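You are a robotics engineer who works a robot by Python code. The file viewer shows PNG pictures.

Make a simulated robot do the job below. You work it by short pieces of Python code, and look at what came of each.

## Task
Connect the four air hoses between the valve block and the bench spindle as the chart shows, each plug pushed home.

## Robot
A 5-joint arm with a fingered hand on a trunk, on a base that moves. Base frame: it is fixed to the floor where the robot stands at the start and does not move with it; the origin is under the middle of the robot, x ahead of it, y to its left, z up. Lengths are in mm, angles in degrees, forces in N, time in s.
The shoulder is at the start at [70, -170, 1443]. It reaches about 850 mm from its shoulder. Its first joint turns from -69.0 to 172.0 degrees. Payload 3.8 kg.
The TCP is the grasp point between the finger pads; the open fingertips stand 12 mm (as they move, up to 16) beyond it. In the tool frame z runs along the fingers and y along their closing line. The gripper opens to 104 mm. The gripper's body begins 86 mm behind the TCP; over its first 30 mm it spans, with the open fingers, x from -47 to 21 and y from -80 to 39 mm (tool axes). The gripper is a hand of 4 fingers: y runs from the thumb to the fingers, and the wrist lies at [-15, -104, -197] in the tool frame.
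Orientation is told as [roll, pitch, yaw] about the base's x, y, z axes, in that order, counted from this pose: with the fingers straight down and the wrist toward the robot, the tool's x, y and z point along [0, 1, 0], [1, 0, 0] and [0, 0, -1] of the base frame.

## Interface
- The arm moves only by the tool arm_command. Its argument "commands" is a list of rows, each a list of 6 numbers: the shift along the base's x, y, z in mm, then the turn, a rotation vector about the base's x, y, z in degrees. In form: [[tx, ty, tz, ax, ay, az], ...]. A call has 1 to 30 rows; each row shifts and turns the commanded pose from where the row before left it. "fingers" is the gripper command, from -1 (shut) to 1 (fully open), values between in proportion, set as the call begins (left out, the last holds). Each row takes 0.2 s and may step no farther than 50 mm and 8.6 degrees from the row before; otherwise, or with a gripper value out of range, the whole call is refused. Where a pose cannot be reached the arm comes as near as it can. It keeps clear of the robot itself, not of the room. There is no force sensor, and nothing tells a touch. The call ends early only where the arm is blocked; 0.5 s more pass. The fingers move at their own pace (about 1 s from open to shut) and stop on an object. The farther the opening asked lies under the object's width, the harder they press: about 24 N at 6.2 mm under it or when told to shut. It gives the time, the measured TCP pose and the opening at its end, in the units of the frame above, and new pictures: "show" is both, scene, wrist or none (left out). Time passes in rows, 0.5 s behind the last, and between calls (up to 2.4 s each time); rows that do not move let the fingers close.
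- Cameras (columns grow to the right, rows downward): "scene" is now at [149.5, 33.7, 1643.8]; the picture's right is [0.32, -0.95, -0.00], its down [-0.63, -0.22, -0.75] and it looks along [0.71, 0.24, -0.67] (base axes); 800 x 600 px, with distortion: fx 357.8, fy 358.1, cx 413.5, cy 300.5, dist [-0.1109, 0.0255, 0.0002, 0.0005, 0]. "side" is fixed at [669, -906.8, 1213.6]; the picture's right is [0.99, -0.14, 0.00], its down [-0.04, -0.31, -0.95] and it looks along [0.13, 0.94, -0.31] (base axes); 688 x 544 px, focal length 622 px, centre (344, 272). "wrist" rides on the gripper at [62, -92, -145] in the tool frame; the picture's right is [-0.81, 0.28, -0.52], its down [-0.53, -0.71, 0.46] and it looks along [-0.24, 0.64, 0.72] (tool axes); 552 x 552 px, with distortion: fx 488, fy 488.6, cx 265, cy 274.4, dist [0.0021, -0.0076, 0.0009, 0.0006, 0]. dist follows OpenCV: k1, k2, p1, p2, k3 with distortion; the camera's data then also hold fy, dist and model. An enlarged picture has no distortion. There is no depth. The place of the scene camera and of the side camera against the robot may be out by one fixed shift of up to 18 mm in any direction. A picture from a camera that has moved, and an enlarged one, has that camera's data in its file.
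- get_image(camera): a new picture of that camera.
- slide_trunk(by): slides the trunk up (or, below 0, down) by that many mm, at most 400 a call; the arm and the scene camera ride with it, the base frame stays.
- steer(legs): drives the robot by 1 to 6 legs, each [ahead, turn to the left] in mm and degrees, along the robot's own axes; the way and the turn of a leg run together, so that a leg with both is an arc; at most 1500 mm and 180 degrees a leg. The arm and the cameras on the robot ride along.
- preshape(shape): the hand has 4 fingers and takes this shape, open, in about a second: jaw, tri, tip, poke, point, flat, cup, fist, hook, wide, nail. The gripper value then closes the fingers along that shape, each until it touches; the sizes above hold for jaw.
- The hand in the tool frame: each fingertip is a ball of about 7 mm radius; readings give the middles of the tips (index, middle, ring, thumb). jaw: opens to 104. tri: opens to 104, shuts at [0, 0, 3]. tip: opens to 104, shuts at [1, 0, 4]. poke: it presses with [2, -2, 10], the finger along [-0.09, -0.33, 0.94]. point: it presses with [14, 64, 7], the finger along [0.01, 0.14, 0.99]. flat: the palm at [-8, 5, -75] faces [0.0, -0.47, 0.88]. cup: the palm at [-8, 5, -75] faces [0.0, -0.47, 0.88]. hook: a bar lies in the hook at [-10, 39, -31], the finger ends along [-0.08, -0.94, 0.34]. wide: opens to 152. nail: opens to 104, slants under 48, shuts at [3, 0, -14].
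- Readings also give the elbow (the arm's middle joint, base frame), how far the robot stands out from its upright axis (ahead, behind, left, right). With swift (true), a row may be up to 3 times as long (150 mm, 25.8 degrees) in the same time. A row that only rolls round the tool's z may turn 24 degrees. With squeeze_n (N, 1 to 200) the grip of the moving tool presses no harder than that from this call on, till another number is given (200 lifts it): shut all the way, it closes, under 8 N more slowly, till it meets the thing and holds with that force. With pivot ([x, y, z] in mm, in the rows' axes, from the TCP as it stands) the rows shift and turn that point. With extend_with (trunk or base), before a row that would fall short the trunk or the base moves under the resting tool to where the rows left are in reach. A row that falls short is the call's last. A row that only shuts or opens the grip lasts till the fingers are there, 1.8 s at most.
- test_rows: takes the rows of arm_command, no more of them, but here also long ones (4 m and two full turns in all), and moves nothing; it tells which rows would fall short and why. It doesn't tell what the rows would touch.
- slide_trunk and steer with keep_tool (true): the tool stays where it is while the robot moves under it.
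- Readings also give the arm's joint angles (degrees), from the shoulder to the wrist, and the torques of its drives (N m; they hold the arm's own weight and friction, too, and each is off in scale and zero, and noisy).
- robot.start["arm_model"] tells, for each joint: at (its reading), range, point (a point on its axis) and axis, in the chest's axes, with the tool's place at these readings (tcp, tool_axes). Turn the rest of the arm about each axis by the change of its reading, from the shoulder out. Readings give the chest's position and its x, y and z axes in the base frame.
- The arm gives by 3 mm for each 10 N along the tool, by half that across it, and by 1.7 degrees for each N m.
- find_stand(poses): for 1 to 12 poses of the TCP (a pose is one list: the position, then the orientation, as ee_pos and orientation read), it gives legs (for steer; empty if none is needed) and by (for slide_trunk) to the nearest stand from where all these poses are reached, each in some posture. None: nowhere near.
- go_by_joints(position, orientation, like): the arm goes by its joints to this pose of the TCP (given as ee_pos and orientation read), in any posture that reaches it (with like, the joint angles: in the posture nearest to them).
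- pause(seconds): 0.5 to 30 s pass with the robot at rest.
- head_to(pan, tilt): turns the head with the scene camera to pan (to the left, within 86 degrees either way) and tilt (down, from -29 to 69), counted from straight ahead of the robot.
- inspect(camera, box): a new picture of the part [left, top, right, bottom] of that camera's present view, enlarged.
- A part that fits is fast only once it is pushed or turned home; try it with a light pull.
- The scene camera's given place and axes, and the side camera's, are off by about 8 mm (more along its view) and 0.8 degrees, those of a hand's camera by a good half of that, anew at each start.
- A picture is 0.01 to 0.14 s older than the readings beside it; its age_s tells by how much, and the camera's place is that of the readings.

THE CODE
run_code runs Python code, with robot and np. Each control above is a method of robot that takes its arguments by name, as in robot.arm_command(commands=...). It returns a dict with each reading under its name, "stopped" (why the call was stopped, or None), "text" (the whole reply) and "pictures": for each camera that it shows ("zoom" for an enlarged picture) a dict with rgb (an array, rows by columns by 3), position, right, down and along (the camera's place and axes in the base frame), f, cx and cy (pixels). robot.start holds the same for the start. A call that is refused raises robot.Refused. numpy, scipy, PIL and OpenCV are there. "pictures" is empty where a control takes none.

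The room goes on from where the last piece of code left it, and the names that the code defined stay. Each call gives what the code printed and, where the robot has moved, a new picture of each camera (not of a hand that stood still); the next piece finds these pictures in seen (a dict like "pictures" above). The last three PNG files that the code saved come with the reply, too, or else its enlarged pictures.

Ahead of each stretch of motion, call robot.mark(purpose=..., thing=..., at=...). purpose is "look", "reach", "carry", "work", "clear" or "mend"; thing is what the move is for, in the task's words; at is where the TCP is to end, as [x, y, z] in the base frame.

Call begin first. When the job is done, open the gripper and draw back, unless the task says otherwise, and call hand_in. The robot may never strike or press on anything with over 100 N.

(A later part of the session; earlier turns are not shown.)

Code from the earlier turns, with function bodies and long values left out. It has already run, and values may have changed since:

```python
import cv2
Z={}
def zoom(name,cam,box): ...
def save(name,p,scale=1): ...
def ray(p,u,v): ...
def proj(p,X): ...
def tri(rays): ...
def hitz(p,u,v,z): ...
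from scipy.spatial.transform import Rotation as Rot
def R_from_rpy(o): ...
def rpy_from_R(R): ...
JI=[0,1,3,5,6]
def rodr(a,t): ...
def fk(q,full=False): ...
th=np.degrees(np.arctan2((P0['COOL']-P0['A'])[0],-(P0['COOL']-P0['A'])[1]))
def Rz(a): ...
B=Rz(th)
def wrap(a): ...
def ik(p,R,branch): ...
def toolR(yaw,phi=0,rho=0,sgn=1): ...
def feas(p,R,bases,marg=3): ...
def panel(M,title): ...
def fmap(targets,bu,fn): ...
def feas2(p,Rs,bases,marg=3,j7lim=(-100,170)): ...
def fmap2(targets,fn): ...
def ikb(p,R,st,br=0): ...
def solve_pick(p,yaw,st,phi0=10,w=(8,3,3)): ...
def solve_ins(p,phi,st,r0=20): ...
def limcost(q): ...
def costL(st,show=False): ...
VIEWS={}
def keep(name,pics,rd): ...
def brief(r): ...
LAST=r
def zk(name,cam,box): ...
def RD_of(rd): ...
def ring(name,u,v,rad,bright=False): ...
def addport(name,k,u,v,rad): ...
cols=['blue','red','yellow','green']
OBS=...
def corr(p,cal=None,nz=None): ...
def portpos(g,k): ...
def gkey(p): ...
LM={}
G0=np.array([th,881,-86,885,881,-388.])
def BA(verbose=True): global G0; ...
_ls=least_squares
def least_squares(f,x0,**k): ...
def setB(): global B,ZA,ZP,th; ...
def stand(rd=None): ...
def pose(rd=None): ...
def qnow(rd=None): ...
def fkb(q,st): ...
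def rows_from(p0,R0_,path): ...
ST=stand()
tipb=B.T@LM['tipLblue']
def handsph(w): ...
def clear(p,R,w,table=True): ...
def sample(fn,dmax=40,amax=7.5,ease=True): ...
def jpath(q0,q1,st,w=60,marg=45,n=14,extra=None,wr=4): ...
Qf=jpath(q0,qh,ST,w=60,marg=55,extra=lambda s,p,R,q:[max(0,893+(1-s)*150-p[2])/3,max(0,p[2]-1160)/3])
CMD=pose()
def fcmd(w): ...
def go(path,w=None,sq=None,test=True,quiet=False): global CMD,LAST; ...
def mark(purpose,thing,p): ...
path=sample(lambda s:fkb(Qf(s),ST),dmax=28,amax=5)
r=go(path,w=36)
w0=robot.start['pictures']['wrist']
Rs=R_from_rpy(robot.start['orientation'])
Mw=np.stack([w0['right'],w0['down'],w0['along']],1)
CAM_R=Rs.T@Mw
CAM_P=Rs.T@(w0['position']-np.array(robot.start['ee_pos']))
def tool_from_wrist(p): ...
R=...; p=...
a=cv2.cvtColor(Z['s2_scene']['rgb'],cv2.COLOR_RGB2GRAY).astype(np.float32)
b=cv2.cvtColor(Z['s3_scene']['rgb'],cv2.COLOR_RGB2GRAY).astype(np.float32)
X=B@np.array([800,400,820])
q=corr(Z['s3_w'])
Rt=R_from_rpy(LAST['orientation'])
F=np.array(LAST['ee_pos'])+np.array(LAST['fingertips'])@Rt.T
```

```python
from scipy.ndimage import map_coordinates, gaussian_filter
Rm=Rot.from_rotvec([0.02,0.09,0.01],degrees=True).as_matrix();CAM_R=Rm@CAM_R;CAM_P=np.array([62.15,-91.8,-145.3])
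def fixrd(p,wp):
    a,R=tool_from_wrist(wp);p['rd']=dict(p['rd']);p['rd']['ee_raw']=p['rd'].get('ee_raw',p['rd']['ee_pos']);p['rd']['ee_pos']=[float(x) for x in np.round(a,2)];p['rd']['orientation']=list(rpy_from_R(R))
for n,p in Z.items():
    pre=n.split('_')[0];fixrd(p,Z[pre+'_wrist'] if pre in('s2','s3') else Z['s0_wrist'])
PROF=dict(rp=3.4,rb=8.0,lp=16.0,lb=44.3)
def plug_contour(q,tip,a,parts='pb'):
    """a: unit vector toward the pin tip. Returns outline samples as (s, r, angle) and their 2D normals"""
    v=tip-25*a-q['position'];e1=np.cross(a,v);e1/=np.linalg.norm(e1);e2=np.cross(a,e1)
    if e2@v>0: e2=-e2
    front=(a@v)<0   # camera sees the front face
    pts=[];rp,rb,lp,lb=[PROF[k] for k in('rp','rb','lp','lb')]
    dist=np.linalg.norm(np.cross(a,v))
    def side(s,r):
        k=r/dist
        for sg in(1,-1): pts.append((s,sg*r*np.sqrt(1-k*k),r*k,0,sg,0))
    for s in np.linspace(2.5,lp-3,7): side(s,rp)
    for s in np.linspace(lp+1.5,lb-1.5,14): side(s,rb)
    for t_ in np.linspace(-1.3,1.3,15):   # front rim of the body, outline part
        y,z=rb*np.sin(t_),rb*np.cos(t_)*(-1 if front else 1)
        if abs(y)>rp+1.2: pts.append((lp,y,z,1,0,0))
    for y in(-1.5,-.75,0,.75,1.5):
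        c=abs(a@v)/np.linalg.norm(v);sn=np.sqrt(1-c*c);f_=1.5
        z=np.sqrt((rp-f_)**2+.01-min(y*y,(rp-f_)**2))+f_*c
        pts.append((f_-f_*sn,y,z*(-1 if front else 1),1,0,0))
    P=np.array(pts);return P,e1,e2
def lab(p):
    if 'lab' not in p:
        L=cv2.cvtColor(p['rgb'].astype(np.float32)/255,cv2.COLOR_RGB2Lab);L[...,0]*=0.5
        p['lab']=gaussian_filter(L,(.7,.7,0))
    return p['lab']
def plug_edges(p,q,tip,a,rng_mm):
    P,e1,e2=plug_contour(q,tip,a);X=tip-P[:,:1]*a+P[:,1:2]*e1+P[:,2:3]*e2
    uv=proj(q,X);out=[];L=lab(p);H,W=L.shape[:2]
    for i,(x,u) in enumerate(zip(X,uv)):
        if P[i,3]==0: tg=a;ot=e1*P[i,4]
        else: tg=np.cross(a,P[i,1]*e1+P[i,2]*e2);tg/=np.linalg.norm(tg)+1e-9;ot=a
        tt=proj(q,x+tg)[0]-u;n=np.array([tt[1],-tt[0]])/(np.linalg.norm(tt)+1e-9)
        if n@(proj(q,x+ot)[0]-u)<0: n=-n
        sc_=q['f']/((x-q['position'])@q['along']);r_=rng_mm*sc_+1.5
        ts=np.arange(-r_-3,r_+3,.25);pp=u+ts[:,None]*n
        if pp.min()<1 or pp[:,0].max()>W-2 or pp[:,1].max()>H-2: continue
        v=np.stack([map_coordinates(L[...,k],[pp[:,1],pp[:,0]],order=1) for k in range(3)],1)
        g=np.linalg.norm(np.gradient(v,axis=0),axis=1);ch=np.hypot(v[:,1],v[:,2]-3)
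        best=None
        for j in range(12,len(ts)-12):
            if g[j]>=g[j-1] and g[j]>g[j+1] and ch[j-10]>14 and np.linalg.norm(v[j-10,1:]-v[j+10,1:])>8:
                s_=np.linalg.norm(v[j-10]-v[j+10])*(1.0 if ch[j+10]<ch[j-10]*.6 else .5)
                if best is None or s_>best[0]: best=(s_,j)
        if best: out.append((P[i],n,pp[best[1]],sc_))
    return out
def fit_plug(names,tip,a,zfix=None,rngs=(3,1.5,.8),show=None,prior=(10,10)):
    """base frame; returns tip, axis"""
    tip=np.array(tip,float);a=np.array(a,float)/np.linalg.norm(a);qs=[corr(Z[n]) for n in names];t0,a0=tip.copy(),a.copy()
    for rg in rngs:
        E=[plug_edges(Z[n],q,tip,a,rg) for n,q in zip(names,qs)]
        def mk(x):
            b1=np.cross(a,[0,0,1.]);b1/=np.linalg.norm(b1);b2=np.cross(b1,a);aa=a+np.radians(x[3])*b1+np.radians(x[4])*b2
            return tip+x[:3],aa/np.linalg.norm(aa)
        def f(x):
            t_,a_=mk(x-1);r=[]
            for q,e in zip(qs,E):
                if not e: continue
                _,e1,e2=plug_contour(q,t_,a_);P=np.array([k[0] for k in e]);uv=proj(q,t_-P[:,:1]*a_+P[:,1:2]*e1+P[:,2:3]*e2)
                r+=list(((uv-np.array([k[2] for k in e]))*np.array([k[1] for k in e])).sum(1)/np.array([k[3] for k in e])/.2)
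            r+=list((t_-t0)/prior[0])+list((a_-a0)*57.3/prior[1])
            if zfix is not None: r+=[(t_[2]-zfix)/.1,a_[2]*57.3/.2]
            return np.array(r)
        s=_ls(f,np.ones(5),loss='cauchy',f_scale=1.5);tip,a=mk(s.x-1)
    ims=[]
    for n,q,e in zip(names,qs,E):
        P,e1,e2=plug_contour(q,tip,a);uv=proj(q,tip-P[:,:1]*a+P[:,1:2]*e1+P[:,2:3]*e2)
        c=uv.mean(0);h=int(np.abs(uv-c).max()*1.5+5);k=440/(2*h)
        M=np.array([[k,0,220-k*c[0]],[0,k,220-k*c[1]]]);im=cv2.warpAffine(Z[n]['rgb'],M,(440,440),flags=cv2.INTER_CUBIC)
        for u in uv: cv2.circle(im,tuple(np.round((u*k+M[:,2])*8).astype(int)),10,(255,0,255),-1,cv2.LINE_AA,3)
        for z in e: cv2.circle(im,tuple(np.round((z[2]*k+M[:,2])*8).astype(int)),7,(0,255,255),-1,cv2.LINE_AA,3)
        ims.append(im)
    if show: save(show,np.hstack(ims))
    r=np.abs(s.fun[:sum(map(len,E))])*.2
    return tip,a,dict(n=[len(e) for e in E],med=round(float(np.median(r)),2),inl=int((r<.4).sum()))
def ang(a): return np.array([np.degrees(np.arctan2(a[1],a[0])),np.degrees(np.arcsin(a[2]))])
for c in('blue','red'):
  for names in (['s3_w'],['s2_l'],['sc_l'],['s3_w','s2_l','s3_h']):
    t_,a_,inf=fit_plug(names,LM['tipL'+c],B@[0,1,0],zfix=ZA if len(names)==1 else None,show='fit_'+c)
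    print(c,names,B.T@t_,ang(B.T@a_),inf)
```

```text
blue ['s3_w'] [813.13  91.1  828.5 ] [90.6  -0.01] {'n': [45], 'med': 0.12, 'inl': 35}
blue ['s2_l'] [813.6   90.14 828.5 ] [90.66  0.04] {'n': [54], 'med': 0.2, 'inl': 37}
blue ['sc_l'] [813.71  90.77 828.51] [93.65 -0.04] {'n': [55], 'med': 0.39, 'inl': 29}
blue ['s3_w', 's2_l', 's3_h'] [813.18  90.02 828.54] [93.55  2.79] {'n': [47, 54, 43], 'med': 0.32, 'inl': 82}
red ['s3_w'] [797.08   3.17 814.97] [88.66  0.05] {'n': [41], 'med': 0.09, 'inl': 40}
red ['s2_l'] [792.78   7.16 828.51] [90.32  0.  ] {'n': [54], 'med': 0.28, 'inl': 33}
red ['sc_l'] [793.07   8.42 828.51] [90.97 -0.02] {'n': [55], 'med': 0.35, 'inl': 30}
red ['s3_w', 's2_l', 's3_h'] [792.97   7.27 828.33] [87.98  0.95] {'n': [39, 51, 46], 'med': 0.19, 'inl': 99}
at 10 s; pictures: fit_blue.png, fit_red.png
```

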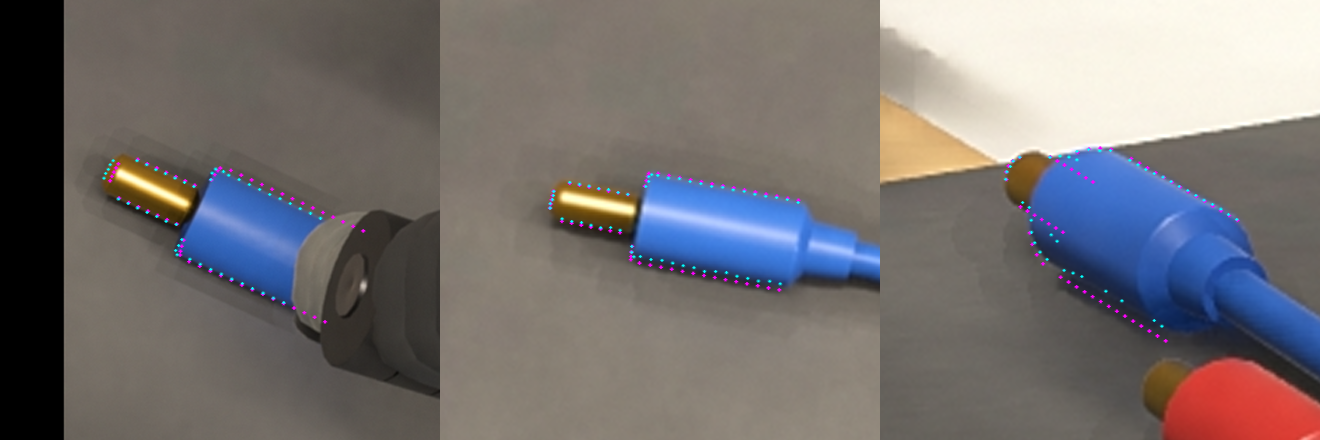

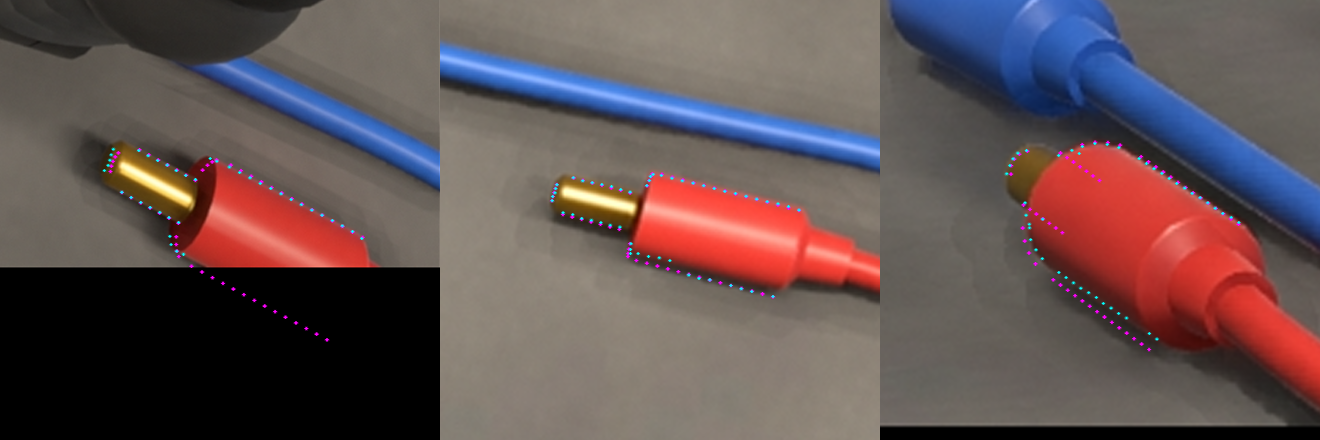

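```python
def rob(r,c=1.5): return np.sign(r)*c*np.sqrt(np.log1p((r/c)**2))
_pc=plug_contour
def plug_contour(q,tip,a):
    P,e1,e2=_pc(q,tip,a)
    v=tip-16*a-q['position'];c=(a@v)/np.linalg.norm(v);sn=np.sqrt(1-c*c)
    if c>0:
        hid=np.sqrt(PROF['rb']**2-PROF['rp']**2)*c/sn
        P=P[~((P[:,3]==0)&(P[:,0]<PROF['lp'])&(P[:,0]>PROF['lp']-hid-1))]
    return P,e1,e2
def fit_plug(names,tip,a,zfix=None,rngs=(3,1.5,.8),show=None,prior=(10,10),extra=None,mask=None):
    tip=np.array(tip,float);a=np.array(a,float)/np.linalg.norm(a);qs=[corr(Z[n]) for n in names];t0,a0=tip.copy(),a.copy()
    for rg in rngs:
        E=[plug_edges(Z[n],q,tip,a,rg) for n,q in zip(names,qs)]
        if mask: E=[[k for k in e if mask(n,k)] for n,e in zip(names,E)]
        def mk(x):
            b1=np.cross(a,[0,0,1.]);b1/=np.linalg.norm(b1);b2=np.cross(b1,a);aa=a+np.radians(x[3])*b1+np.radians(x[4])*b2
            return tip+x[:3],aa/np.linalg.norm(aa)
        def er(t_,a_):
            r=[]
            for q,e in zip(qs,E):
                if not e: continue
                _,e1,e2=_pc(q,t_,a_);P=np.array([k[0] for k in e]);uv=proj(q,t_-P[:,:1]*a_+P[:,1:2]*e1+P[:,2:3]*e2)
                r+=list(((uv-np.array([k[2] for k in e]))*np.array([k[1] for k in e])).sum(1)/np.array([k[3] for k in e]))
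            return np.array(r)
        def f(x):
            t_,a_=mk(x-1);r=list(rob(er(t_,a_)/(.25*rg)))
            r+=list((t_-t0)/prior[0])+list((a_-a0)*57.3/prior[1])
            if zfix is not None: r+=[(t_[2]-zfix)/.02,a_[2]*57.3/.05]
            if extra: r+=list(extra(t_,a_))
            return np.array(r)
        s=_ls(f,np.ones(5));tip,a=mk(s.x-1)
    ims=[]
    for n,q,e in zip(names,qs,E):
        P,e1,e2=plug_contour(q,tip,a);uv=proj(q,tip-P[:,:1]*a+P[:,1:2]*e1+P[:,2:3]*e2)
        c=uv.mean(0);h=int(np.abs(uv-c).max()*1.5+5);k=440/(2*h)
        M=np.array([[k,0,220-k*c[0]],[0,k,220-k*c[1]]]);im=cv2.warpAffine(Z[n]['rgb'],M,(440,440),flags=cv2.INTER_CUBIC)
        for u in uv: cv2.circle(im,tuple(np.round((u*k+M[:,2])*8).astype(int)),10,(255,0,255),-1,cv2.LINE_AA,3)
        for z in e: cv2.circle(im,tuple(np.round((z[2]*k+M[:,2])*8).astype(int)),7,(0,255,255),-1,cv2.LINE_AA,3)
        ims.append(im)
    if show: save(show,np.hstack(ims))
    r=er(tip,a);P=np.array([k[0] for e in E for k in e])
    grp={'pin':(P[:,3]==0)&(P[:,0]<16),'body':(P[:,3]==0)&(P[:,0]>16),'rim':(P[:,3]==1)&(P[:,0]>10),'tip':(P[:,3]==1)&(P[:,0]<10)}
    return tip,a,dict(n=[len(e) for e in E],med=round(float(np.median(np.abs(r))),2),**{k:round(float(np.mean(np.clip(r[m],-.8,.8))),2) for k,m in grp.items() if m.any()})
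PROF.update(rb=7.5,rp=3.3,lp=16.0)
for c in cols:
  for names in (['s3_w'],['s2_l'],['sc_l'],['sd_l']):
    if names==['s3_w'] and c not in('blue','red'): continue
    t_,a_,inf=fit_plug(names,LM['tipL'+c],B@[0,1,0],zfix=ZA)
    print(c,names,B.T@t_,ang(B.T@a_),inf)
for c in cols:
  for names in (['wr_r'],['sd_r'],['sc_r']):
    t_,a_,inf=fit_plug(names,LM['tipR'+c],B@[0,-1,0],zfix=ZA)
    print(c,names,B.T@t_,ang(B.T@a_),inf)
```

```text
blue ['s3_w'] [812.99  91.09 828.51] [91.95 -0.  ] {'n': [48], 'med': 0.1, 'pin': -0.07, 'body': 0.12, 'rim': 0.14, 'tip': -0.12}
blue ['s2_l'] [813.5   90.11 828.51] [91.92  0.  ] {'n': [55], 'med': 0.17, 'pin': 0.04, 'body': 0.18, 'rim': -0.08, 'tip': 0.1}
blue ['sc_l'] [813.91  90.94 828.51] [92.02 -0.  ] {'n': [55], 'med': 0.21, 'pin': 0.1, 'body': 0.23, 'rim': -0.12, 'tip': 0.24}
blue ['sd_l'] [813.05  89.4  828.51] [91.8   0.01] {'n': [42], 'med': 0.14, 'pin': -0.06, 'body': 0.17, 'rim': 0.17, 'tip': -0.22}
red ['s3_w'] [792.82   9.11 828.51] [88.67  0.  ] {'n': [41], 'med': 0.05, 'pin': 0.01, 'body': 0.02, 'rim': -0.07, 'tip': 0.66}
red ['s2_l'] [792.94   7.24 828.51] [88.82  0.  ] {'n': [55], 'med': 0.19, 'pin': 0.05, 'body': 0.27, 'rim': -0.0, 'tip': 0.03}
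red ['sc_l'] [793.32   8.4  828.51] [88.93 -0.  ] {'n': [55], 'med': 0.2, 'pin': 0.1, 'body': 0.37, 'rim': -0.11, 'tip': 0.36}
red ['sd_l'] [792.75   1.31 828.51] [88.08 -0.  ] {'n': [40], 'med': 0.14, 'body': 0.13, 'rim': -0.48, 'tip': 0.21}
yellow ['s2_l'] [654.57  32.42 828.51] [90.39  0.  ] {'n': [55], 'med': 0.12, 'pin': 0.04, 'body': 0.13, 'rim': -0.01, 'tip': 0.04}
yellow ['sc_l'] [654.79  33.46 828.51] [90.83 -0.  ] {'n': [55], 'med': 0.14, 'pin': -0.02, 'body': 0.21, 'rim': -0.1, 'tip': 0.12}
yellow ['sd_l'] [654.57  27.78 828.51] [89.45 -0.01] {'n': [41], 'med': 0.11, 'body': 0.1, 'rim': -0.39, 'tip': 0.2}
green ['s2_l'] [594.44  27.9  828.51] [89.59 -0.  ] {'n': [55], 'med': 0.14, 'pin': 0.09, 'body': 0.19, 'rim': 0.05, 'tip': -0.07}
green ['sc_l'] [594.57  28.9  828.51] [89.74 -0.  ] {'n': [55], 'med': 0.2, 'pin': -0.07, 'body': 0.26, 'rim': -0.1, 'tip': 0.19}
green ['sd_l'] [594.36  24.53 828.51] [88.74 -0.  ] {'n': [39], 'med': 0.18, 'body': 0.26, 'rim': -0.13, 'tip': 0.28}
blue ['wr_r'] [ 833.45 -639.68  828.51] [-88.57  -0.  ] {'n': [55], 'med': 0.18, 'pin': 0.15, 'body': 0.23, 'rim': -0.19, 'tip': 0.06}
blue ['sd_r'] [ 833.24 -641.26  828.51] [-89.03  -0.  ] {'n': [55], 'med': 0.11, 'pin': 0.08, 'body': 0.15, 'rim': 0.07, 'tip': -0.07}
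blue ['sc_r'] [ 833.88 -639.3   828.51] [-88.79  -0.  ] {'n': [51], 'med': 0.22, 'pin': 0.15, 'body': 0.24, 'rim': 0.01, 'tip': 0.1}
red ['wr_r'] [ 776.68 -722.12  828.51] [-91.53  -0.  ] {'n': [55], 'med': 0.21, 'pin': 0.01, 'body': 0.34, 'rim': -0.03, 'tip': 0.07}
red ['sd_r'] [ 776.33 -723.83  828.51] [-91.57  -0.  ] {'n': [55], 'med': 0.13, 'pin': 0.02, 'body': 0.17, 'rim': 0.06, 'tip': -0.06}
red ['sc_r'] [ 776.74 -721.73  828.51] [-92.02  -0.  ] {'n': [51], 'med': 0.17, 'pin': 0.16, 'body': 0.28, 'rim': -0.06, 'tip': 0.05}
yellow ['wr_r'] [ 658.01 -697.5   828.51] [-90.07  -0.  ] {'n': [55], 'med': 0.18, 'pin': 0.04, 'body': 0.24, 'rim': -0.12, 'tip': 0.16}
yellow ['sd_r'] [ 657.92 -699.11  828.51] [-90.06  -0.  ] {'n': [54], 'med': 0.11, 'pin': -0.05, 'body': 0.18, 'rim': 0.05, 'tip': -0.05}
yellow ['sc_r'] [ 658.31 -697.4   828.51] [-89.99  -0.  ] {'n': [51], 'med': 0.19, 'pin': 0.21, 'body': 0.23, 'rim': 0.05, 'tip': 0.01}
green ['wr_r'] [ 587.85 -702.    828.51] [-90.45  -0.  ] {'n': [53], 'med': 0.21, 'pin': 0.15, 'body': 0.27, 'rim': -0.0, 'tip': 0.1}
green ['sd_r'] [ 587.77 -703.65  828.51] [-90.67   0.  ] {'n': [55], 'med': 0.11, 'pin': -0.02, 'body': 0.18, 'rim': -0.0, 'tip': 0.0}
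green ['sc_r'] [ 587.98 -701.95  828.51] [-90.67  -0.  ] {'n': [51], 'med': 0.16, 'pin': 0.04, 'body': 0.26, 'rim': -0.01, 'tip': 0.04}
at 10 s; pictures: none, as the robot has not moved
```

```python
PROF.update(rb=7.3,rp=3.25,lp=16.0)
OBS=[o for o in OBS if not o[1].startswith('tip')]
def addplug(name,lm,c,a0,sig=.8):
    t_,a_,inf=fit_plug([name],LM[lm],a0,zfix=ZA)
    u=proj(corr(Z[name]),t_)[0];OBS.append((name,lm,u[0],u[1],sig))
for c in cols:
    for n in ('s2_l','sc_l','s3_w'):
        if n=='s3_w' and c not in('blue','red'): continue
        addplug(n,'tipL'+c,c,B@[0,1,0],1.)
    addplug('sd_l','tipL'+c,c,B@[0,1,0],4)
    for n in ('wr_r','sd_r','sc_r'): addplug(n,'tipR'+c,c,B@[0,-1,0],1.)
for c in ('blue','red'): addplug('s2_s','tipR'+c,c,B@[0,-1,0],1.)
OBS+=[('s3_w','f0',246,68,3),('s3_w','f1',315,109,3),('s3_h','f0',348,231,3),('s3_h','f1',373,251,3),('s3_h','f3',235,261,3)]
N=BA();setB();print(ZP,ZA,th)
```

```text
cost 20.72314595965036 n 248
scene [ 6.71  1.34  3.75 -0.23 -0.31 -0.61]
side [-2.17  1.36 10.39 -0.52 -0.26  0.26]
wrist [-0.24 -3.22 -6.55 -0.08  0.08  0.15]
shift [ 4.42 -1.81 -7.6 ]
sd wrist [0.62 0.6  0.6  0.12 0.12 0.1 ]
g [  21.5   878.57  -93.25  870.78  878.56 -393.18] sd [0.11 0.59 1.74 0.52 0.79 1.79]
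tipLblue [813.36  91.69 828.91]
tipLgreen [594.78  29.62 828.39]
tipLred [793.69   9.18 827.81]
tipLyellow [655.06  34.14 828.26]
tipRblue [ 834.29 -639.4   828.19]
tipRgreen [ 588.51 -702.37  828.5 ]
tipRred [ 777.26 -722.1   828.28]
tipRyellow [ 658.71 -697.63  828.44]
scene [ 149.5   33.7 1643.8] [ 0.15 -0.12 -0.08 -0.05  0.    0.01]
scene [ 289.   193.5 1603. ] [-0.04 -0.06  0.05  0.04  0.02  0.01]
wrist [ 569.77 -433.7  1152.73] [-0.08 -0.18  0.21 -0.02 -0.01 -0.06]
wrist [737.66 353.98 892.06] [ 0.1  -0.09  0.06 -0.01 -0.03  0.02]
wrist [ 910.85  100.49 1154.26] [-0.04  0.27 -0.24  0.01  0.04  0.01]
  res s2_c2 f0 [ 4.28 -0.2 ]
  res s2_w2 f1 [-4.25  1.2 ]
  res s2_h f0 [-3.25 -1.23]
  res sd_l tipLred [-6.94 -1.3 ]
  res sd_l tipLyellow [-3.86 -1.76]
  res sd_l tipLgreen [-3.11 -0.94]
  res s3_h f0 [3.04 1.04]
  res s3_h f1 [3.37 0.1 ]
  res s3_h f3 [-1.18 -4.45]
870.7766459905225 828.7766459905225 21.4969229949021
at 10 s; pictures: none, as the robot has not moved
```

```python
ZA=828.4
def wpose():
    p=robot.get_image(camera='wrist')['pictures']['wrist'];a,R=tool_from_wrist(p);return B.T@a,B.T@R
CT=np.array([0,0,3.8])
def grasp_pose(tip,yaw,st,h=0,phi0=8,back=35,w=(8,2,2),dz=.6):
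    c=np.array([tip[0],tip[1],ZA+dz+h])-back*np.array([np.cos(np.radians(yaw)),np.sin(np.radians(yaw)),0])
    p=c+[0,0,3.8]
    for i in range(2):
        x,q,res,cc=solve_pick(p,yaw,st,phi0,w);R=toolR(yaw+x[0],x[1],x[2]);p=c-R@CT
    return p,R,x,q
def onman(p,R,st,W=(1,1,1),br=0):
    """smallest turn of R that the arm can take at p"""
    def f(x):
        x=x-1;q,res=ikb(p,Rot.from_rotvec(x,degrees=True).as_matrix()@R,st,br);return np.r_[x*np.array(W),res*100]
    s=_ls(f,np.ones(3));return Rot.from_rotvec(s.x-1,degrees=True).as_matrix()@R
def slerp(Ra,Rb_,s): return Rot.from_rotvec(s*Rot.from_matrix(Rb_@Ra.T).as_rotvec()).as_matrix()@Ra
def line(A,Bp,ss,st,W=(1,1,1)):
    return [(A[0]+(Bp[0]-A[0])*s,onman(A[0]+(Bp[0]-A[0])*s,slerp(A[1],Bp[1],s),st,W)) for s in ss]
CMD=wpose();ST=stand();print(CMD[0],ST,ikb(*CMD,ST))
t_,a_,inf=fit_plug(['s3_w'],LM['tipLblue'],B@[0,1,0],zfix=ZA);tip=B.T@t_;yaw=ang(B.T@a_)[0];print(tip,yaw)
pg,Rg,x,q=grasp_pose(tip,yaw,ST);print(pg,x,q)
mark('reach','blue hose, left plug',pg)
r=go(line(CMD,(pg,Rg),[.25,.55,.8,.94,1],ST))
print(wpose()[0]-pg)
def snap(name,cam,X,half,dx=(0,0)):
    """enlarged picture about the bench-frame point X; half = half width in mm"""
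    p=dict(robot.get_image(camera=cam)['pictures'][cam]);p['cam']=cam;q=corr(p);Xb=B@np.array(X,float)
    u=proj(q,Xb)[0]+dx;H,W=p['rgb'].shape[:2];hw=max(half*p['f']/((Xb-q['position'])@q['along']),W/12);hh=hw*H/W
    hw=min(hw,W/2);hh=min(hh,H/2)
    cx_=np.clip(u[0],hw,W-hw);cy_=np.clip(u[1],hh,H-hh)
    z=zk(name,cam,[float(cx_-hw),float(cy_-hh),float(cx_+hw),float(cy_+hh)])
    fixrd(z,robot.get_image(camera='wrist')['pictures']['wrist'] if cam!='wrist' else p);return z
snap('g1_w','wrist',pg+[0,8,-4],45);snap('g1_s','side',pg+[0,0,10],50);
```

```text
[816.06  59.04 892.06] [ 230.74   47.45   13.69 1443.9 ] (array([ 13.54,  -1.62,  75.  , -50.8 ,  14.44]), 0.07725394739697052)
[813.43  91.81 828.4 ] 91.98210659750464
[814.69  56.28 832.76] [3.04 8.26 0.04] [ 16.21  -1.42  59.09 -37.59  11.37]
t 11.3 pos [813.87  56.38 832.7 ] err [-0.82  0.09 -0.06] rot err [ 0.24 -0.02 -0.21] w 36.2
  tips [[8.9, 24.7, 4.1], [-9.2, 25.0, 4.0], [-25.5, -7.5, -56.6], [0.5, -25.3, 3.1]] q [ 15.9  -1.5  60.  -38.   11.7] tau [11.67  0.32  5.96  0.68  0.  ] st [ 230.48   47.33   13.69 1444.  ]
[-1.57  1.66  1.39]
at 11 s; pictures: scene, wrist, side, 059_zoom.png, 061_zoom.png
```

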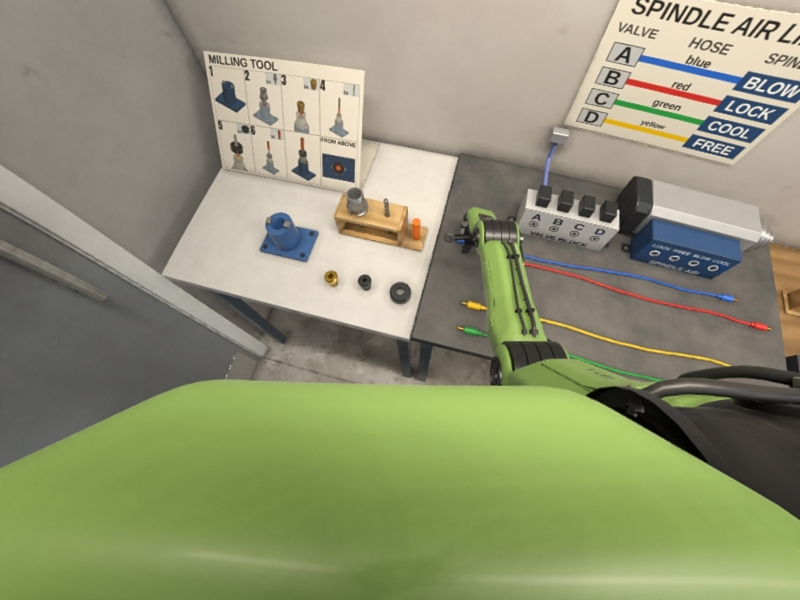

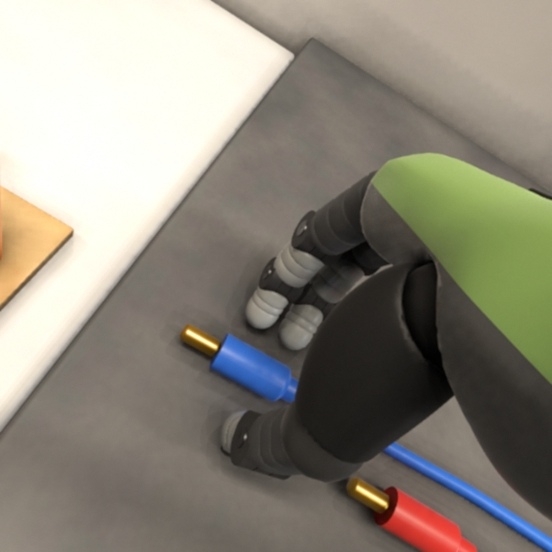

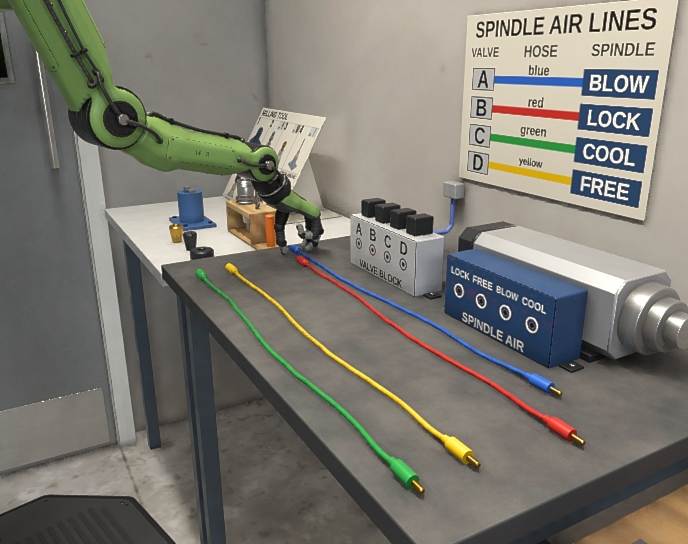

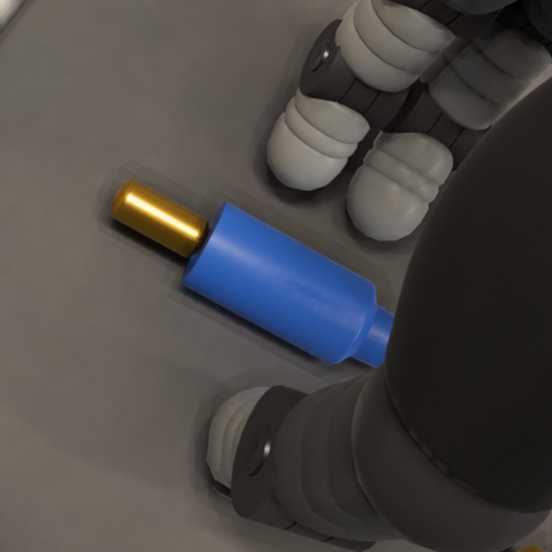

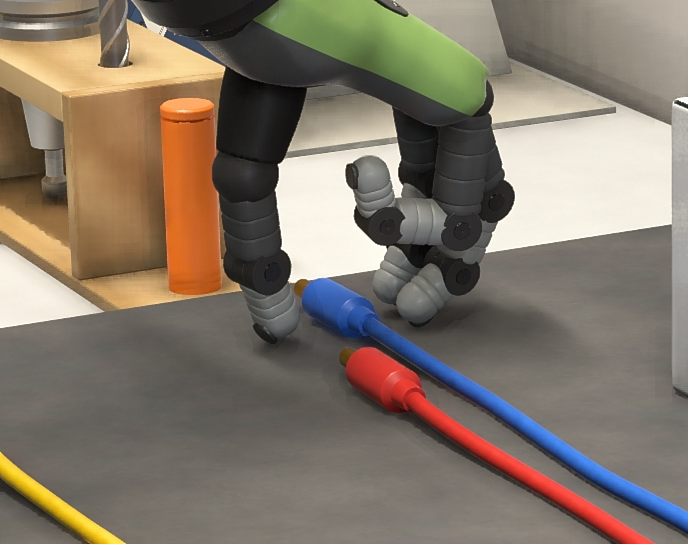

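```python
def in_tool(name,t_,a_):
    rd=Z[name]['rd'];R=R_from_rpy(rd['orientation']);return R.T@(t_-np.array(rd['ee_pos'])),R.T@a_
for names,zf in ((['g1_w'],ZA),(['g1_w'],None),(['g1_w','s3_w'],None),(['g1_w','g1_s'],None)):
    t_,a_,inf=fit_plug(names,LM['tipLblue'],B@[0,1,0],zfix=zf,show='f');tt,aa=in_tool('g1_w',t_,a_)
    print(names,B.T@t_,ang(B.T@a_),inf,'tool',tt,aa,'at x=0',tt-aa*tt[0]/aa[0],'s',tt[0]/aa[0])
print(wpose()[0],fkb(qnow(),ST)[0])
```

```text
['g1_w'] [813.01  93.25 828.4 ] [92.01 -0.01] {'n': [55], 'med': 0.13, 'pin': -0.19, 'body': -0.1, 'rim': 0.4, 'tip': -0.14} tool [33.96  2.9  10.85] [0.99 0.05 0.15] at x=0 [0.   1.17 5.81] s 34.37764470822028
['g1_w'] [812.83  93.46 828.72] [88.65 -5.61] {'n': [55], 'med': 0.1, 'pin': -0.16, 'body': 0.06, 'rim': 0.08, 'tip': -0.09} tool [34.24  2.74 10.56] [0.96 0.11 0.24] at x=0 [ 0.   -1.1   1.98] s 35.50589734860015
['g1_w', 's3_w'] [814.06  91.95 826.84] [91.43 -1.  ] {'n': [53, 49], 'med': 0.14, 'pin': -0.18, 'body': -0.14, 'rim': -0.17, 'tip': -0.05} tool [32.36  3.83 12.2 ] [0.98 0.06 0.16] at x=0 [0.   1.85 6.81] s 32.867529218489864
['g1_w', 'g1_s'] [813.77  93.14 827.49] [89.58 -3.52] {'n': [55, 41], 'med': 0.18, 'pin': -0.19, 'body': 0.02, 'rim': 0.3, 'tip': -0.15} tool [33.66  3.64 11.73] [0.97 0.09 0.21] at x=0 [0.   0.45 4.59] s 34.553976808942785
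[813.12  57.94 834.15] [814.49  57.33 835.39]
at 11 s; pictures: f.png
```

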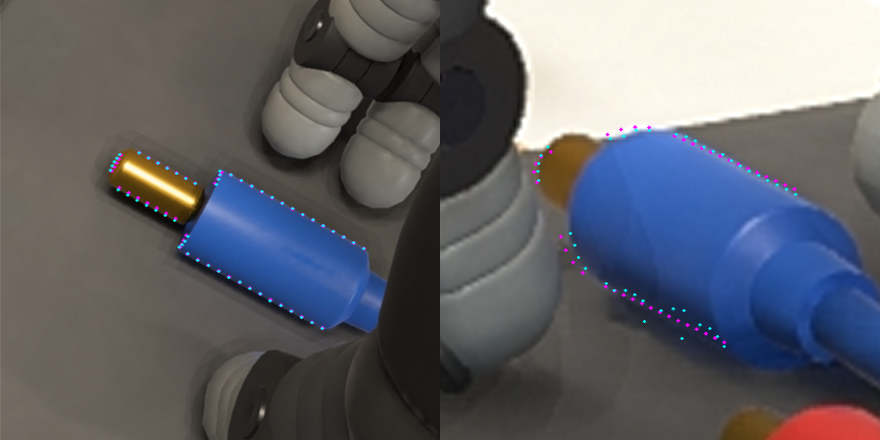

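```python
mark('reach','blue hose, left plug',CMD[0]-[0,0,1.2])
P1=(CMD[0]-[0,0,1.2],CMD[1])
r=go([P1]*5,w=0)
snap('g2_w','wrist',pg+[0,8,-4],45);snap('g2_s','side',pg+[0,0,10],50);
```

```text
t 12.8 pos [814.01  55.89 833.8 ] err [-0.69 -0.39  2.24] rot err [ 0.25 -0.22 -0.21] w 11.0
  tips [[9.2, 11.2, 2.8], [-9.1, 11.3, 4.2], [-25.5, -7.5, -56.6], [-0.2, -16.0, 4.1]] q [ 15.8  -1.4  60.1 -37.9  11.6] tau [ 9.31  0.07  4.31  0.04 -0.05] st [ 230.26   47.31   13.69 1444.  ]
at 13 s; pictures: scene, wrist, side, 068_zoom.png, 070_zoom.png
```

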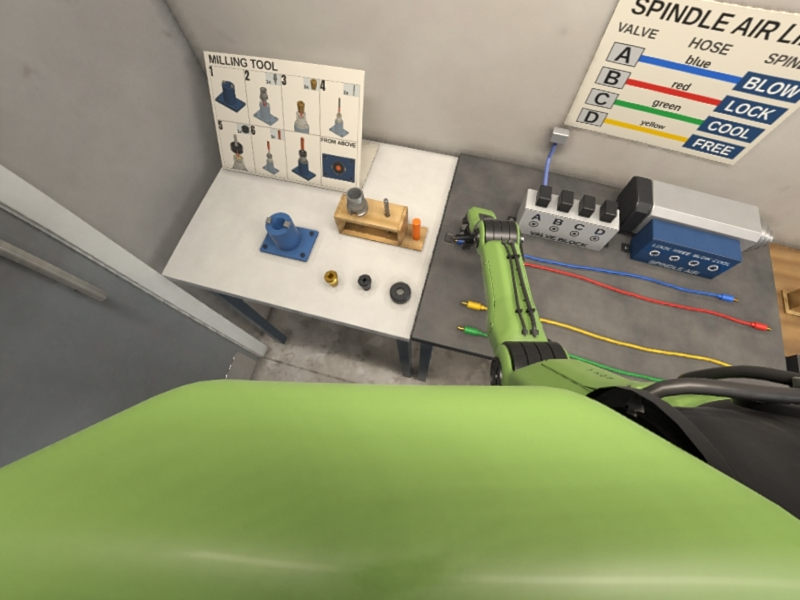

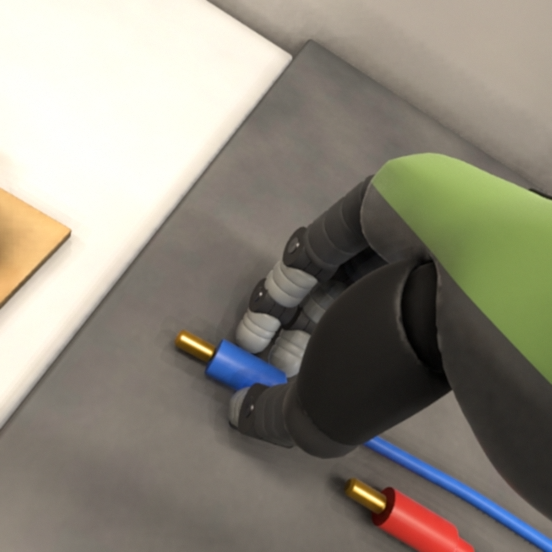

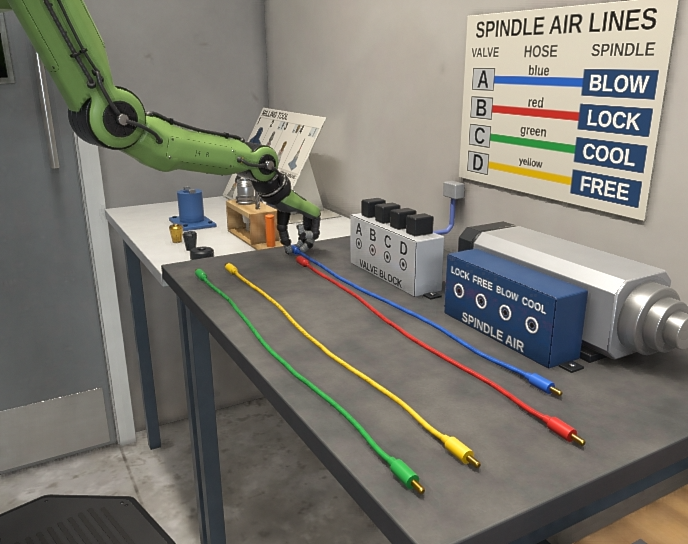

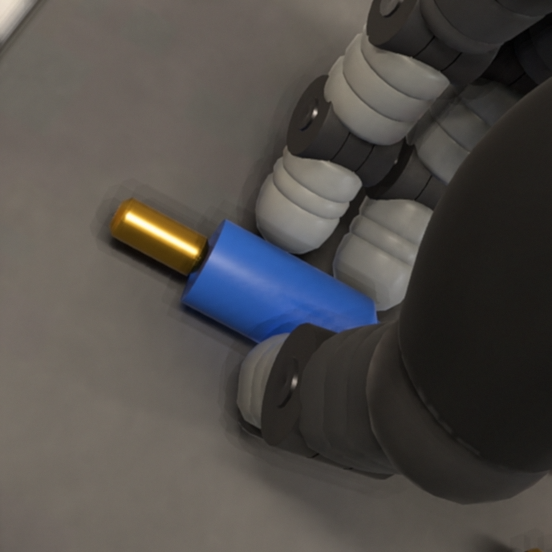

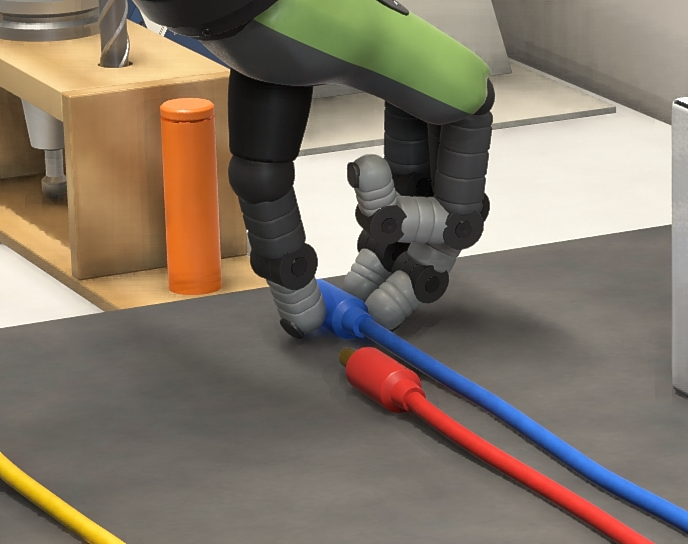

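```python
t_,a_,inf=fit_plug(['g2_w'],LM['tipLblue'],B@[0,1,0],zfix=ZA,show='f',prior=(10,2));TT,AA=in_tool('g2_w',t_,a_)
print(B.T@t_,ang(B.T@a_),inf,TT,AA,TT-AA*TT[0]/AA[0])
def port(k): return B.T@portpos(G0,k)
def plug_pose(tipw,axw,TT,AA,st,r0=22):
    axw=np.array(axw,float)/np.linalg.norm(axw)
    def mk(rho):
        R=toolR(0,8,rho);c=np.cross(R@AA,axw);s=np.linalg.norm(c)
        R=Rot.from_rotvec(c/(s+1e-12)*np.arctan2(s,(R@AA)@axw)).as_matrix()@R
        return np.array(tipw)-R@TT,R
    def f(x):
        res=ikb(*mk(x[0]),st)[1];return [res if np.isfinite(res) else 1e3]
    s=_ls(f,[r0]);p,R=mk(s.x[0]);q,res=ikb(p,R,st)
    assert abs(res)<.05,res
    return p,R,s.x[0],q
U=np.array([1.,0,0]);V=np.array([0,1.,0]);UP=np.array([0,0,1.])
pp,Rp,rho,qp=plug_pose(port('A')-30*U,U,TT,AA,ST);print(pp,rho,qp)
def carry_path(start,goal_q,st,lift=22,zmin=868,umax=850,dmax=22,amax=6.5,w=12):
    A=(start[0]+lift*UP,onman(start[0]+lift*UP,start[1],st));qa=ikb(*A,st)[0]
    def ex(s,p,R,q):
        tip=p+R@TT;a=R@AA
        return [max(0,min(zmin,A[0][2]+s*120)-p[2])/2,max(0,tip[0]-umax)/1.5,a[2]*57.3/10]
    Qf=jpath(qa,goal_q,st,w=w,marg=22,extra=ex)
    return line(start,A,[.3,1],st)+sample(lambda s:fkb(Qf(s),st),dmax=dmax,amax=amax)
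def showpath(path,w=12):
    for p,R in path: print(p,ang(R@AA),'tip',p+R@TT,round(clear(p,R,w)),ikb(p,R,ST)[0])
path=carry_path(CMD,qp,ST);showpath(path)
```

```text
[810.09  91.84 828.4 ] [92.46 -0.  ] {'n': [49], 'med': 0.08, 'pin': -0.15, 'body': 0.06, 'rim': 0.25, 'tip': -0.06} [35.09 -0.91 10.02] [0.99 0.04 0.15] [ 0.   -2.4   4.83]
[812.46 -97.6  873.91] 27.335476517508265 [ 18.74  11.59  67.35 -80.06 103.01]
[814.69  56.28 838.16] [92.63 -0.15] tip [810.62  92.23 833.29] 4 [ 15.8   -1.44  60.85 -38.93  11.36]
[814.69  56.28 853.56] [92.64 -0.12] tip [810.61  92.23 848.71] 20 [ 14.82  -1.48  65.5  -42.6   11.32]
[814.88  49.75 858.13] [90.02  0.76] tip [812.3   85.91 853.9 ] 24 [ 14.92  -0.83  66.78 -45.39  14.42]
[814.55  37.32 865.23] [84.55  2.21] tip [815.17  73.68 862.08] 30 [ 15.18   0.43  68.7  -50.33  20.6 ]
[813.76  25.67 870.06] [78.84  3.25] tip [817.77  61.88 867.74] 34 [ 15.49   1.6   69.9  -54.52  26.75]
[812.87  14.61 873.05] [72.94  3.91] tip [820.36  50.29 871.32] 36 [ 15.84   2.7   70.54 -58.09  32.85]
[812.06   3.96 874.58] [66.89  4.22] tip [823.08  38.74 873.21] 26 [ 16.21   3.73  70.73 -61.15  38.93]
[811.42  -6.39 874.99] [60.74  4.23] tip [825.95  27.08 873.78] 22 [ 16.6    4.7   70.57 -63.79  45.  ]
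[810.97 -16.55 874.58] [54.5   3.99] tip [828.92  15.22 873.37] 24 [ 16.98   5.61  70.17 -66.07  51.05]
[810.72 -26.57 873.63] [48.2   3.56] tip [831.93   3.11 872.28] 22 [ 17.36   6.48  69.6  -68.08  57.09]
[810.64 -36.51 872.39] [41.86  3.  ] tip [834.91  -9.29 870.81] 25 [ 17.71   7.29  68.93 -69.88  63.14]
[810.7  -46.36 871.11] [35.49  2.36] tip [837.78 -21.95 869.23] 28 [ 18.03   8.06  68.25 -71.51  69.2 ]
[810.89 -56.12 870.03] [29.09  1.72] tip [840.47 -34.84 867.81] 31 [ 18.31   8.79  67.63 -73.04  75.27]
[811.17 -65.77 869.36] [22.66  1.11] tip [842.91 -47.9  866.83] 30 [ 18.53   9.48  67.12 -74.52  81.37]
[811.54 -75.24 869.37] [16.2  0.6] tip [845.05 -61.02 866.56] 30 [ 18.7   10.13  66.8  -75.99  87.5 ]
[811.97 -84.47 870.29] [9.73 0.23] tip [846.84 -74.1  867.28] 31 [ 18.79  10.74  66.75 -77.52  93.67]
[812.44 -93.36 872.4 ] [3.25 0.05] tip [848.25 -86.98 869.29] 33 [ 18.79  11.32  67.04 -79.15  99.88]
[812.67 -97.65 873.98] [0.01 0.03] tip [848.78 -93.3  870.87] 35 [ 18.76  11.59  67.33 -80.02 103.  ]
at 13 s; pictures: f.png
```

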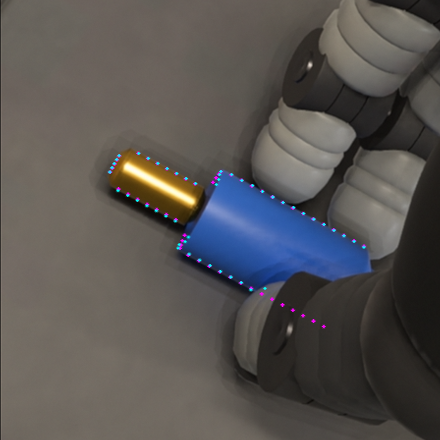

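```python
path[-1]=(pp,Rp)
mark('carry','blue hose plug to valve port A',pp)
r=go(path)
snap('a1_w','wrist',port('A')-28*U,55);snap('a1_s','side',port('A')-28*U,55);snap('a1_c','scene',port('A')-28*U,55);
```

```text
t 16.9 pos [811.3 -97.8 874.7] err [-1.17 -0.2   0.79] rot err [ 0.2  -0.12 -0.36] w 6.7
  tips [[8.9, 9.7, 4.4], [-8.2, 11.0, 4.0], [-24.9, -4.2, -64.9], [0.2, -11.9, 3.1]] q [ 18.3  11.6  68.3 -80.6 103.5] tau [12.58  3.55  5.76  0.06 -0.03] st [ 230.59   47.07   13.69 1443.9 ]
at 17 s; pictures: scene, wrist, side, 076_zoom.png, 078_zoom.png, 081_zoom.png
```

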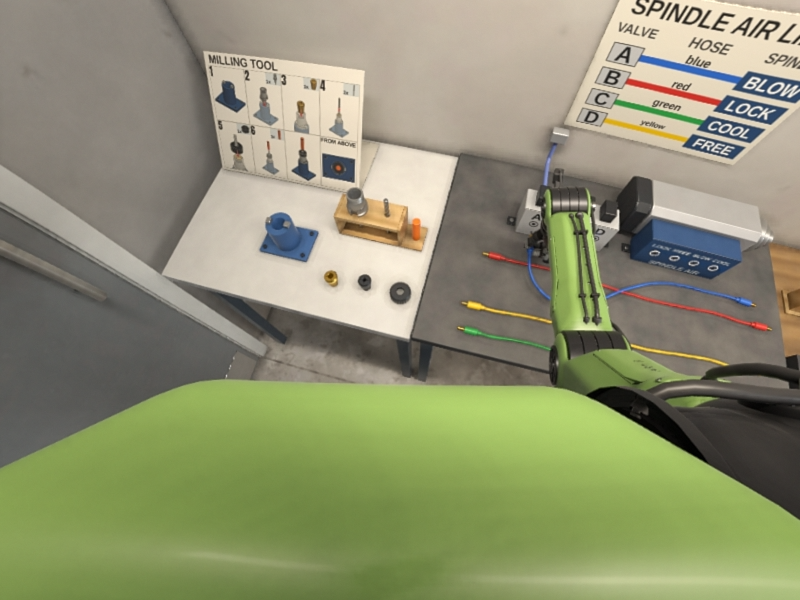

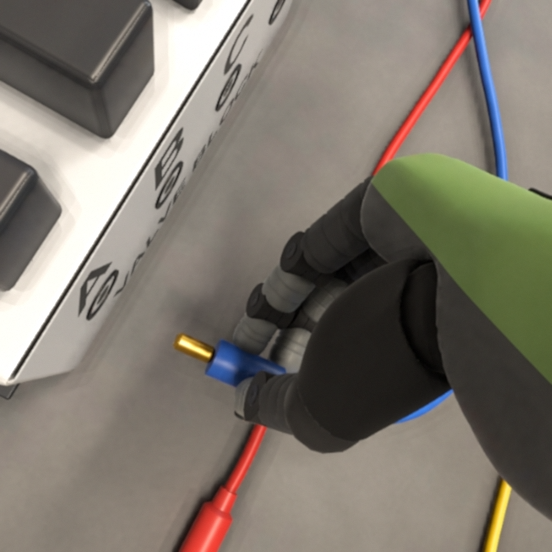

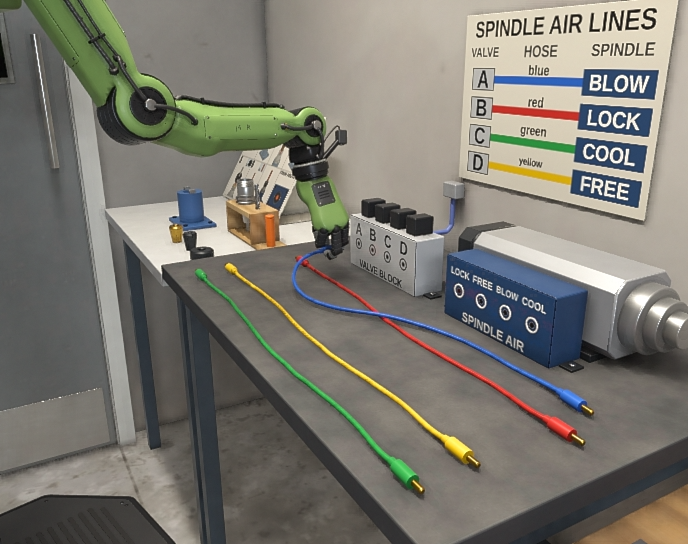

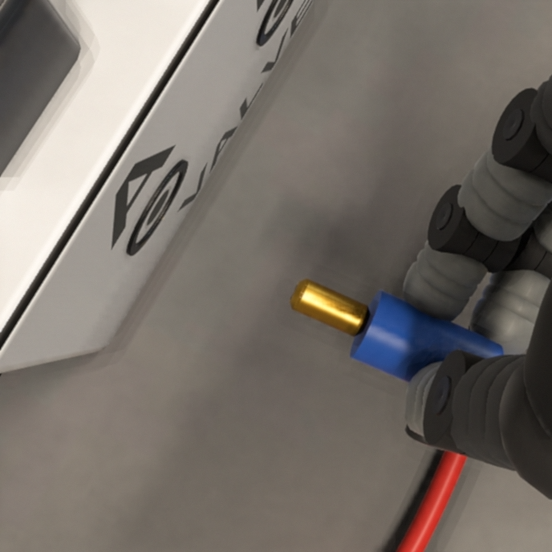

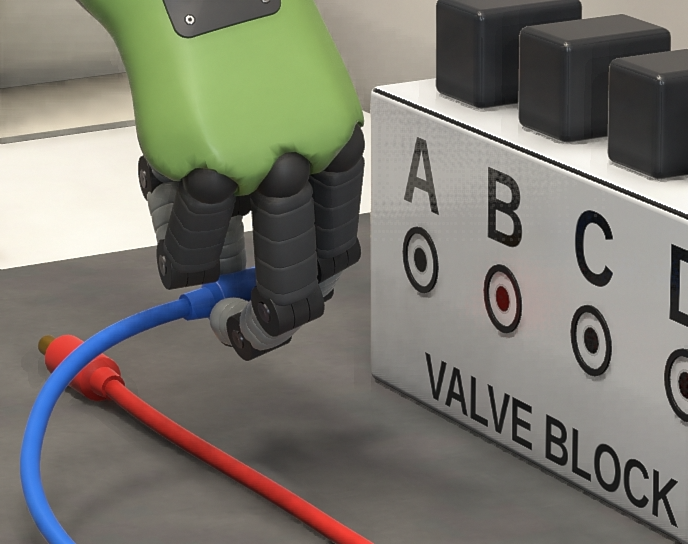

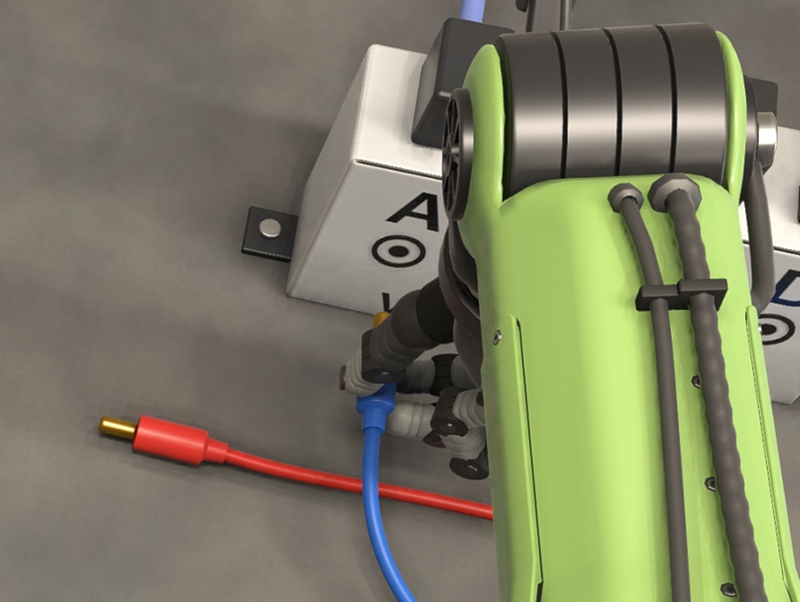

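```python
rd=Z['a1_w']['rd'];Rt=R_from_rpy(rd['orientation']);pt=np.array(rd['ee_pos'])
t0=pt+Rt@TT;a0=Rt@AA
print(B.T@t0,ang(B.T@a0))
for names in (['a1_w'],['a1_w','a1_s'],['a1_w','a1_c']):
    t_,a_,inf=fit_plug(names,t0,a0,rngs=(4,3,1.5,.8),show='f');tt,aa=in_tool('a1_w',t_,a_)
    print(names,B.T@t_,ang(B.T@a_),inf,'tool',tt,aa,'at x=0',tt-aa*tt[0]/aa[0])
print(proj(corr(Z['a1_w']),B@port('A')),proj(corr(Z['a1_s']),B@port('A')),proj(corr(Z['a1_c']),B@port('A')))
def crop(name,c,h,k):
    M=np.array([[k,0,-k*(c[0]-h)],[0,k,-k*(c[1]-h)]],float);im=cv2.warpAffine(Z[name]['rgb'],M,(int(2*h*k),int(2*h*k)),flags=cv2.INTER_CUBIC)
    for t in range(int(np.ceil((c[0]-h)/10))*10,int(c[0]+h),10):
        x=int((t-c[0]+h)*k);cv2.line(im,(x,0),(x,6),(255,255,0),1)
        if t%20==0: cv2.putText(im,str(t),(x-12,18),0,.4,(255,255,0))
    for t in range(int(np.ceil((c[1]-h)/10))*10,int(c[1]+h),10):
        y=int((t-c[1]+h)*k);cv2.line(im,(0,y),(6,y),(255,255,0),1)
        if t%20==0: cv2.putText(im,str(t),(8,y+4),0,.4,(255,255,0))
    return im
save('c',np.hstack([crop('a1_s',(240,300),75,4),crop('a1_c',(385,375),75,4)]))
```

```text
[845.94 -93.63 870.51] [-0.22  0.09]
['a1_w'] [845.89 -92.16 870.09] [4.15 5.15] {'n': [48], 'med': 0.06, 'pin': 0.12, 'body': 0.03, 'rim': -0.01, 'tip': 0.03} tool [34.93 -2.02 11.07] [ 0.99 -0.07  0.1 ] at x=0 [0.   0.31 7.45]
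['a1_w', 'a1_s'] [845.81 -92.15 874.16] [4.01 8.83] {'n': [47, 10], 'med': 0.07, 'pin': 0.04, 'body': 0.02, 'rim': -0.01, 'tip': -0.0} tool [35.46 -3.9   7.49] [ 0.99 -0.09  0.04] at x=0 [ 0.   -0.58  5.9 ]
['a1_w', 'a1_c'] [845.74 -92.16 873.74] [ 3.96 10.06] {'n': [47, 15], 'med': 0.09, 'pin': -0.03, 'body': 0.04, 'rim': 0.06, 'tip': -0.09} tool [35.33 -3.7   7.84] [ 0.99 -0.1   0.03] at x=0 [ 0.   -0.07  6.95]
[[149.14 209.  ]] [[420.22 259.66]] [[397.33 252.02]]
at 17 s; pictures: f.png, c.png
```

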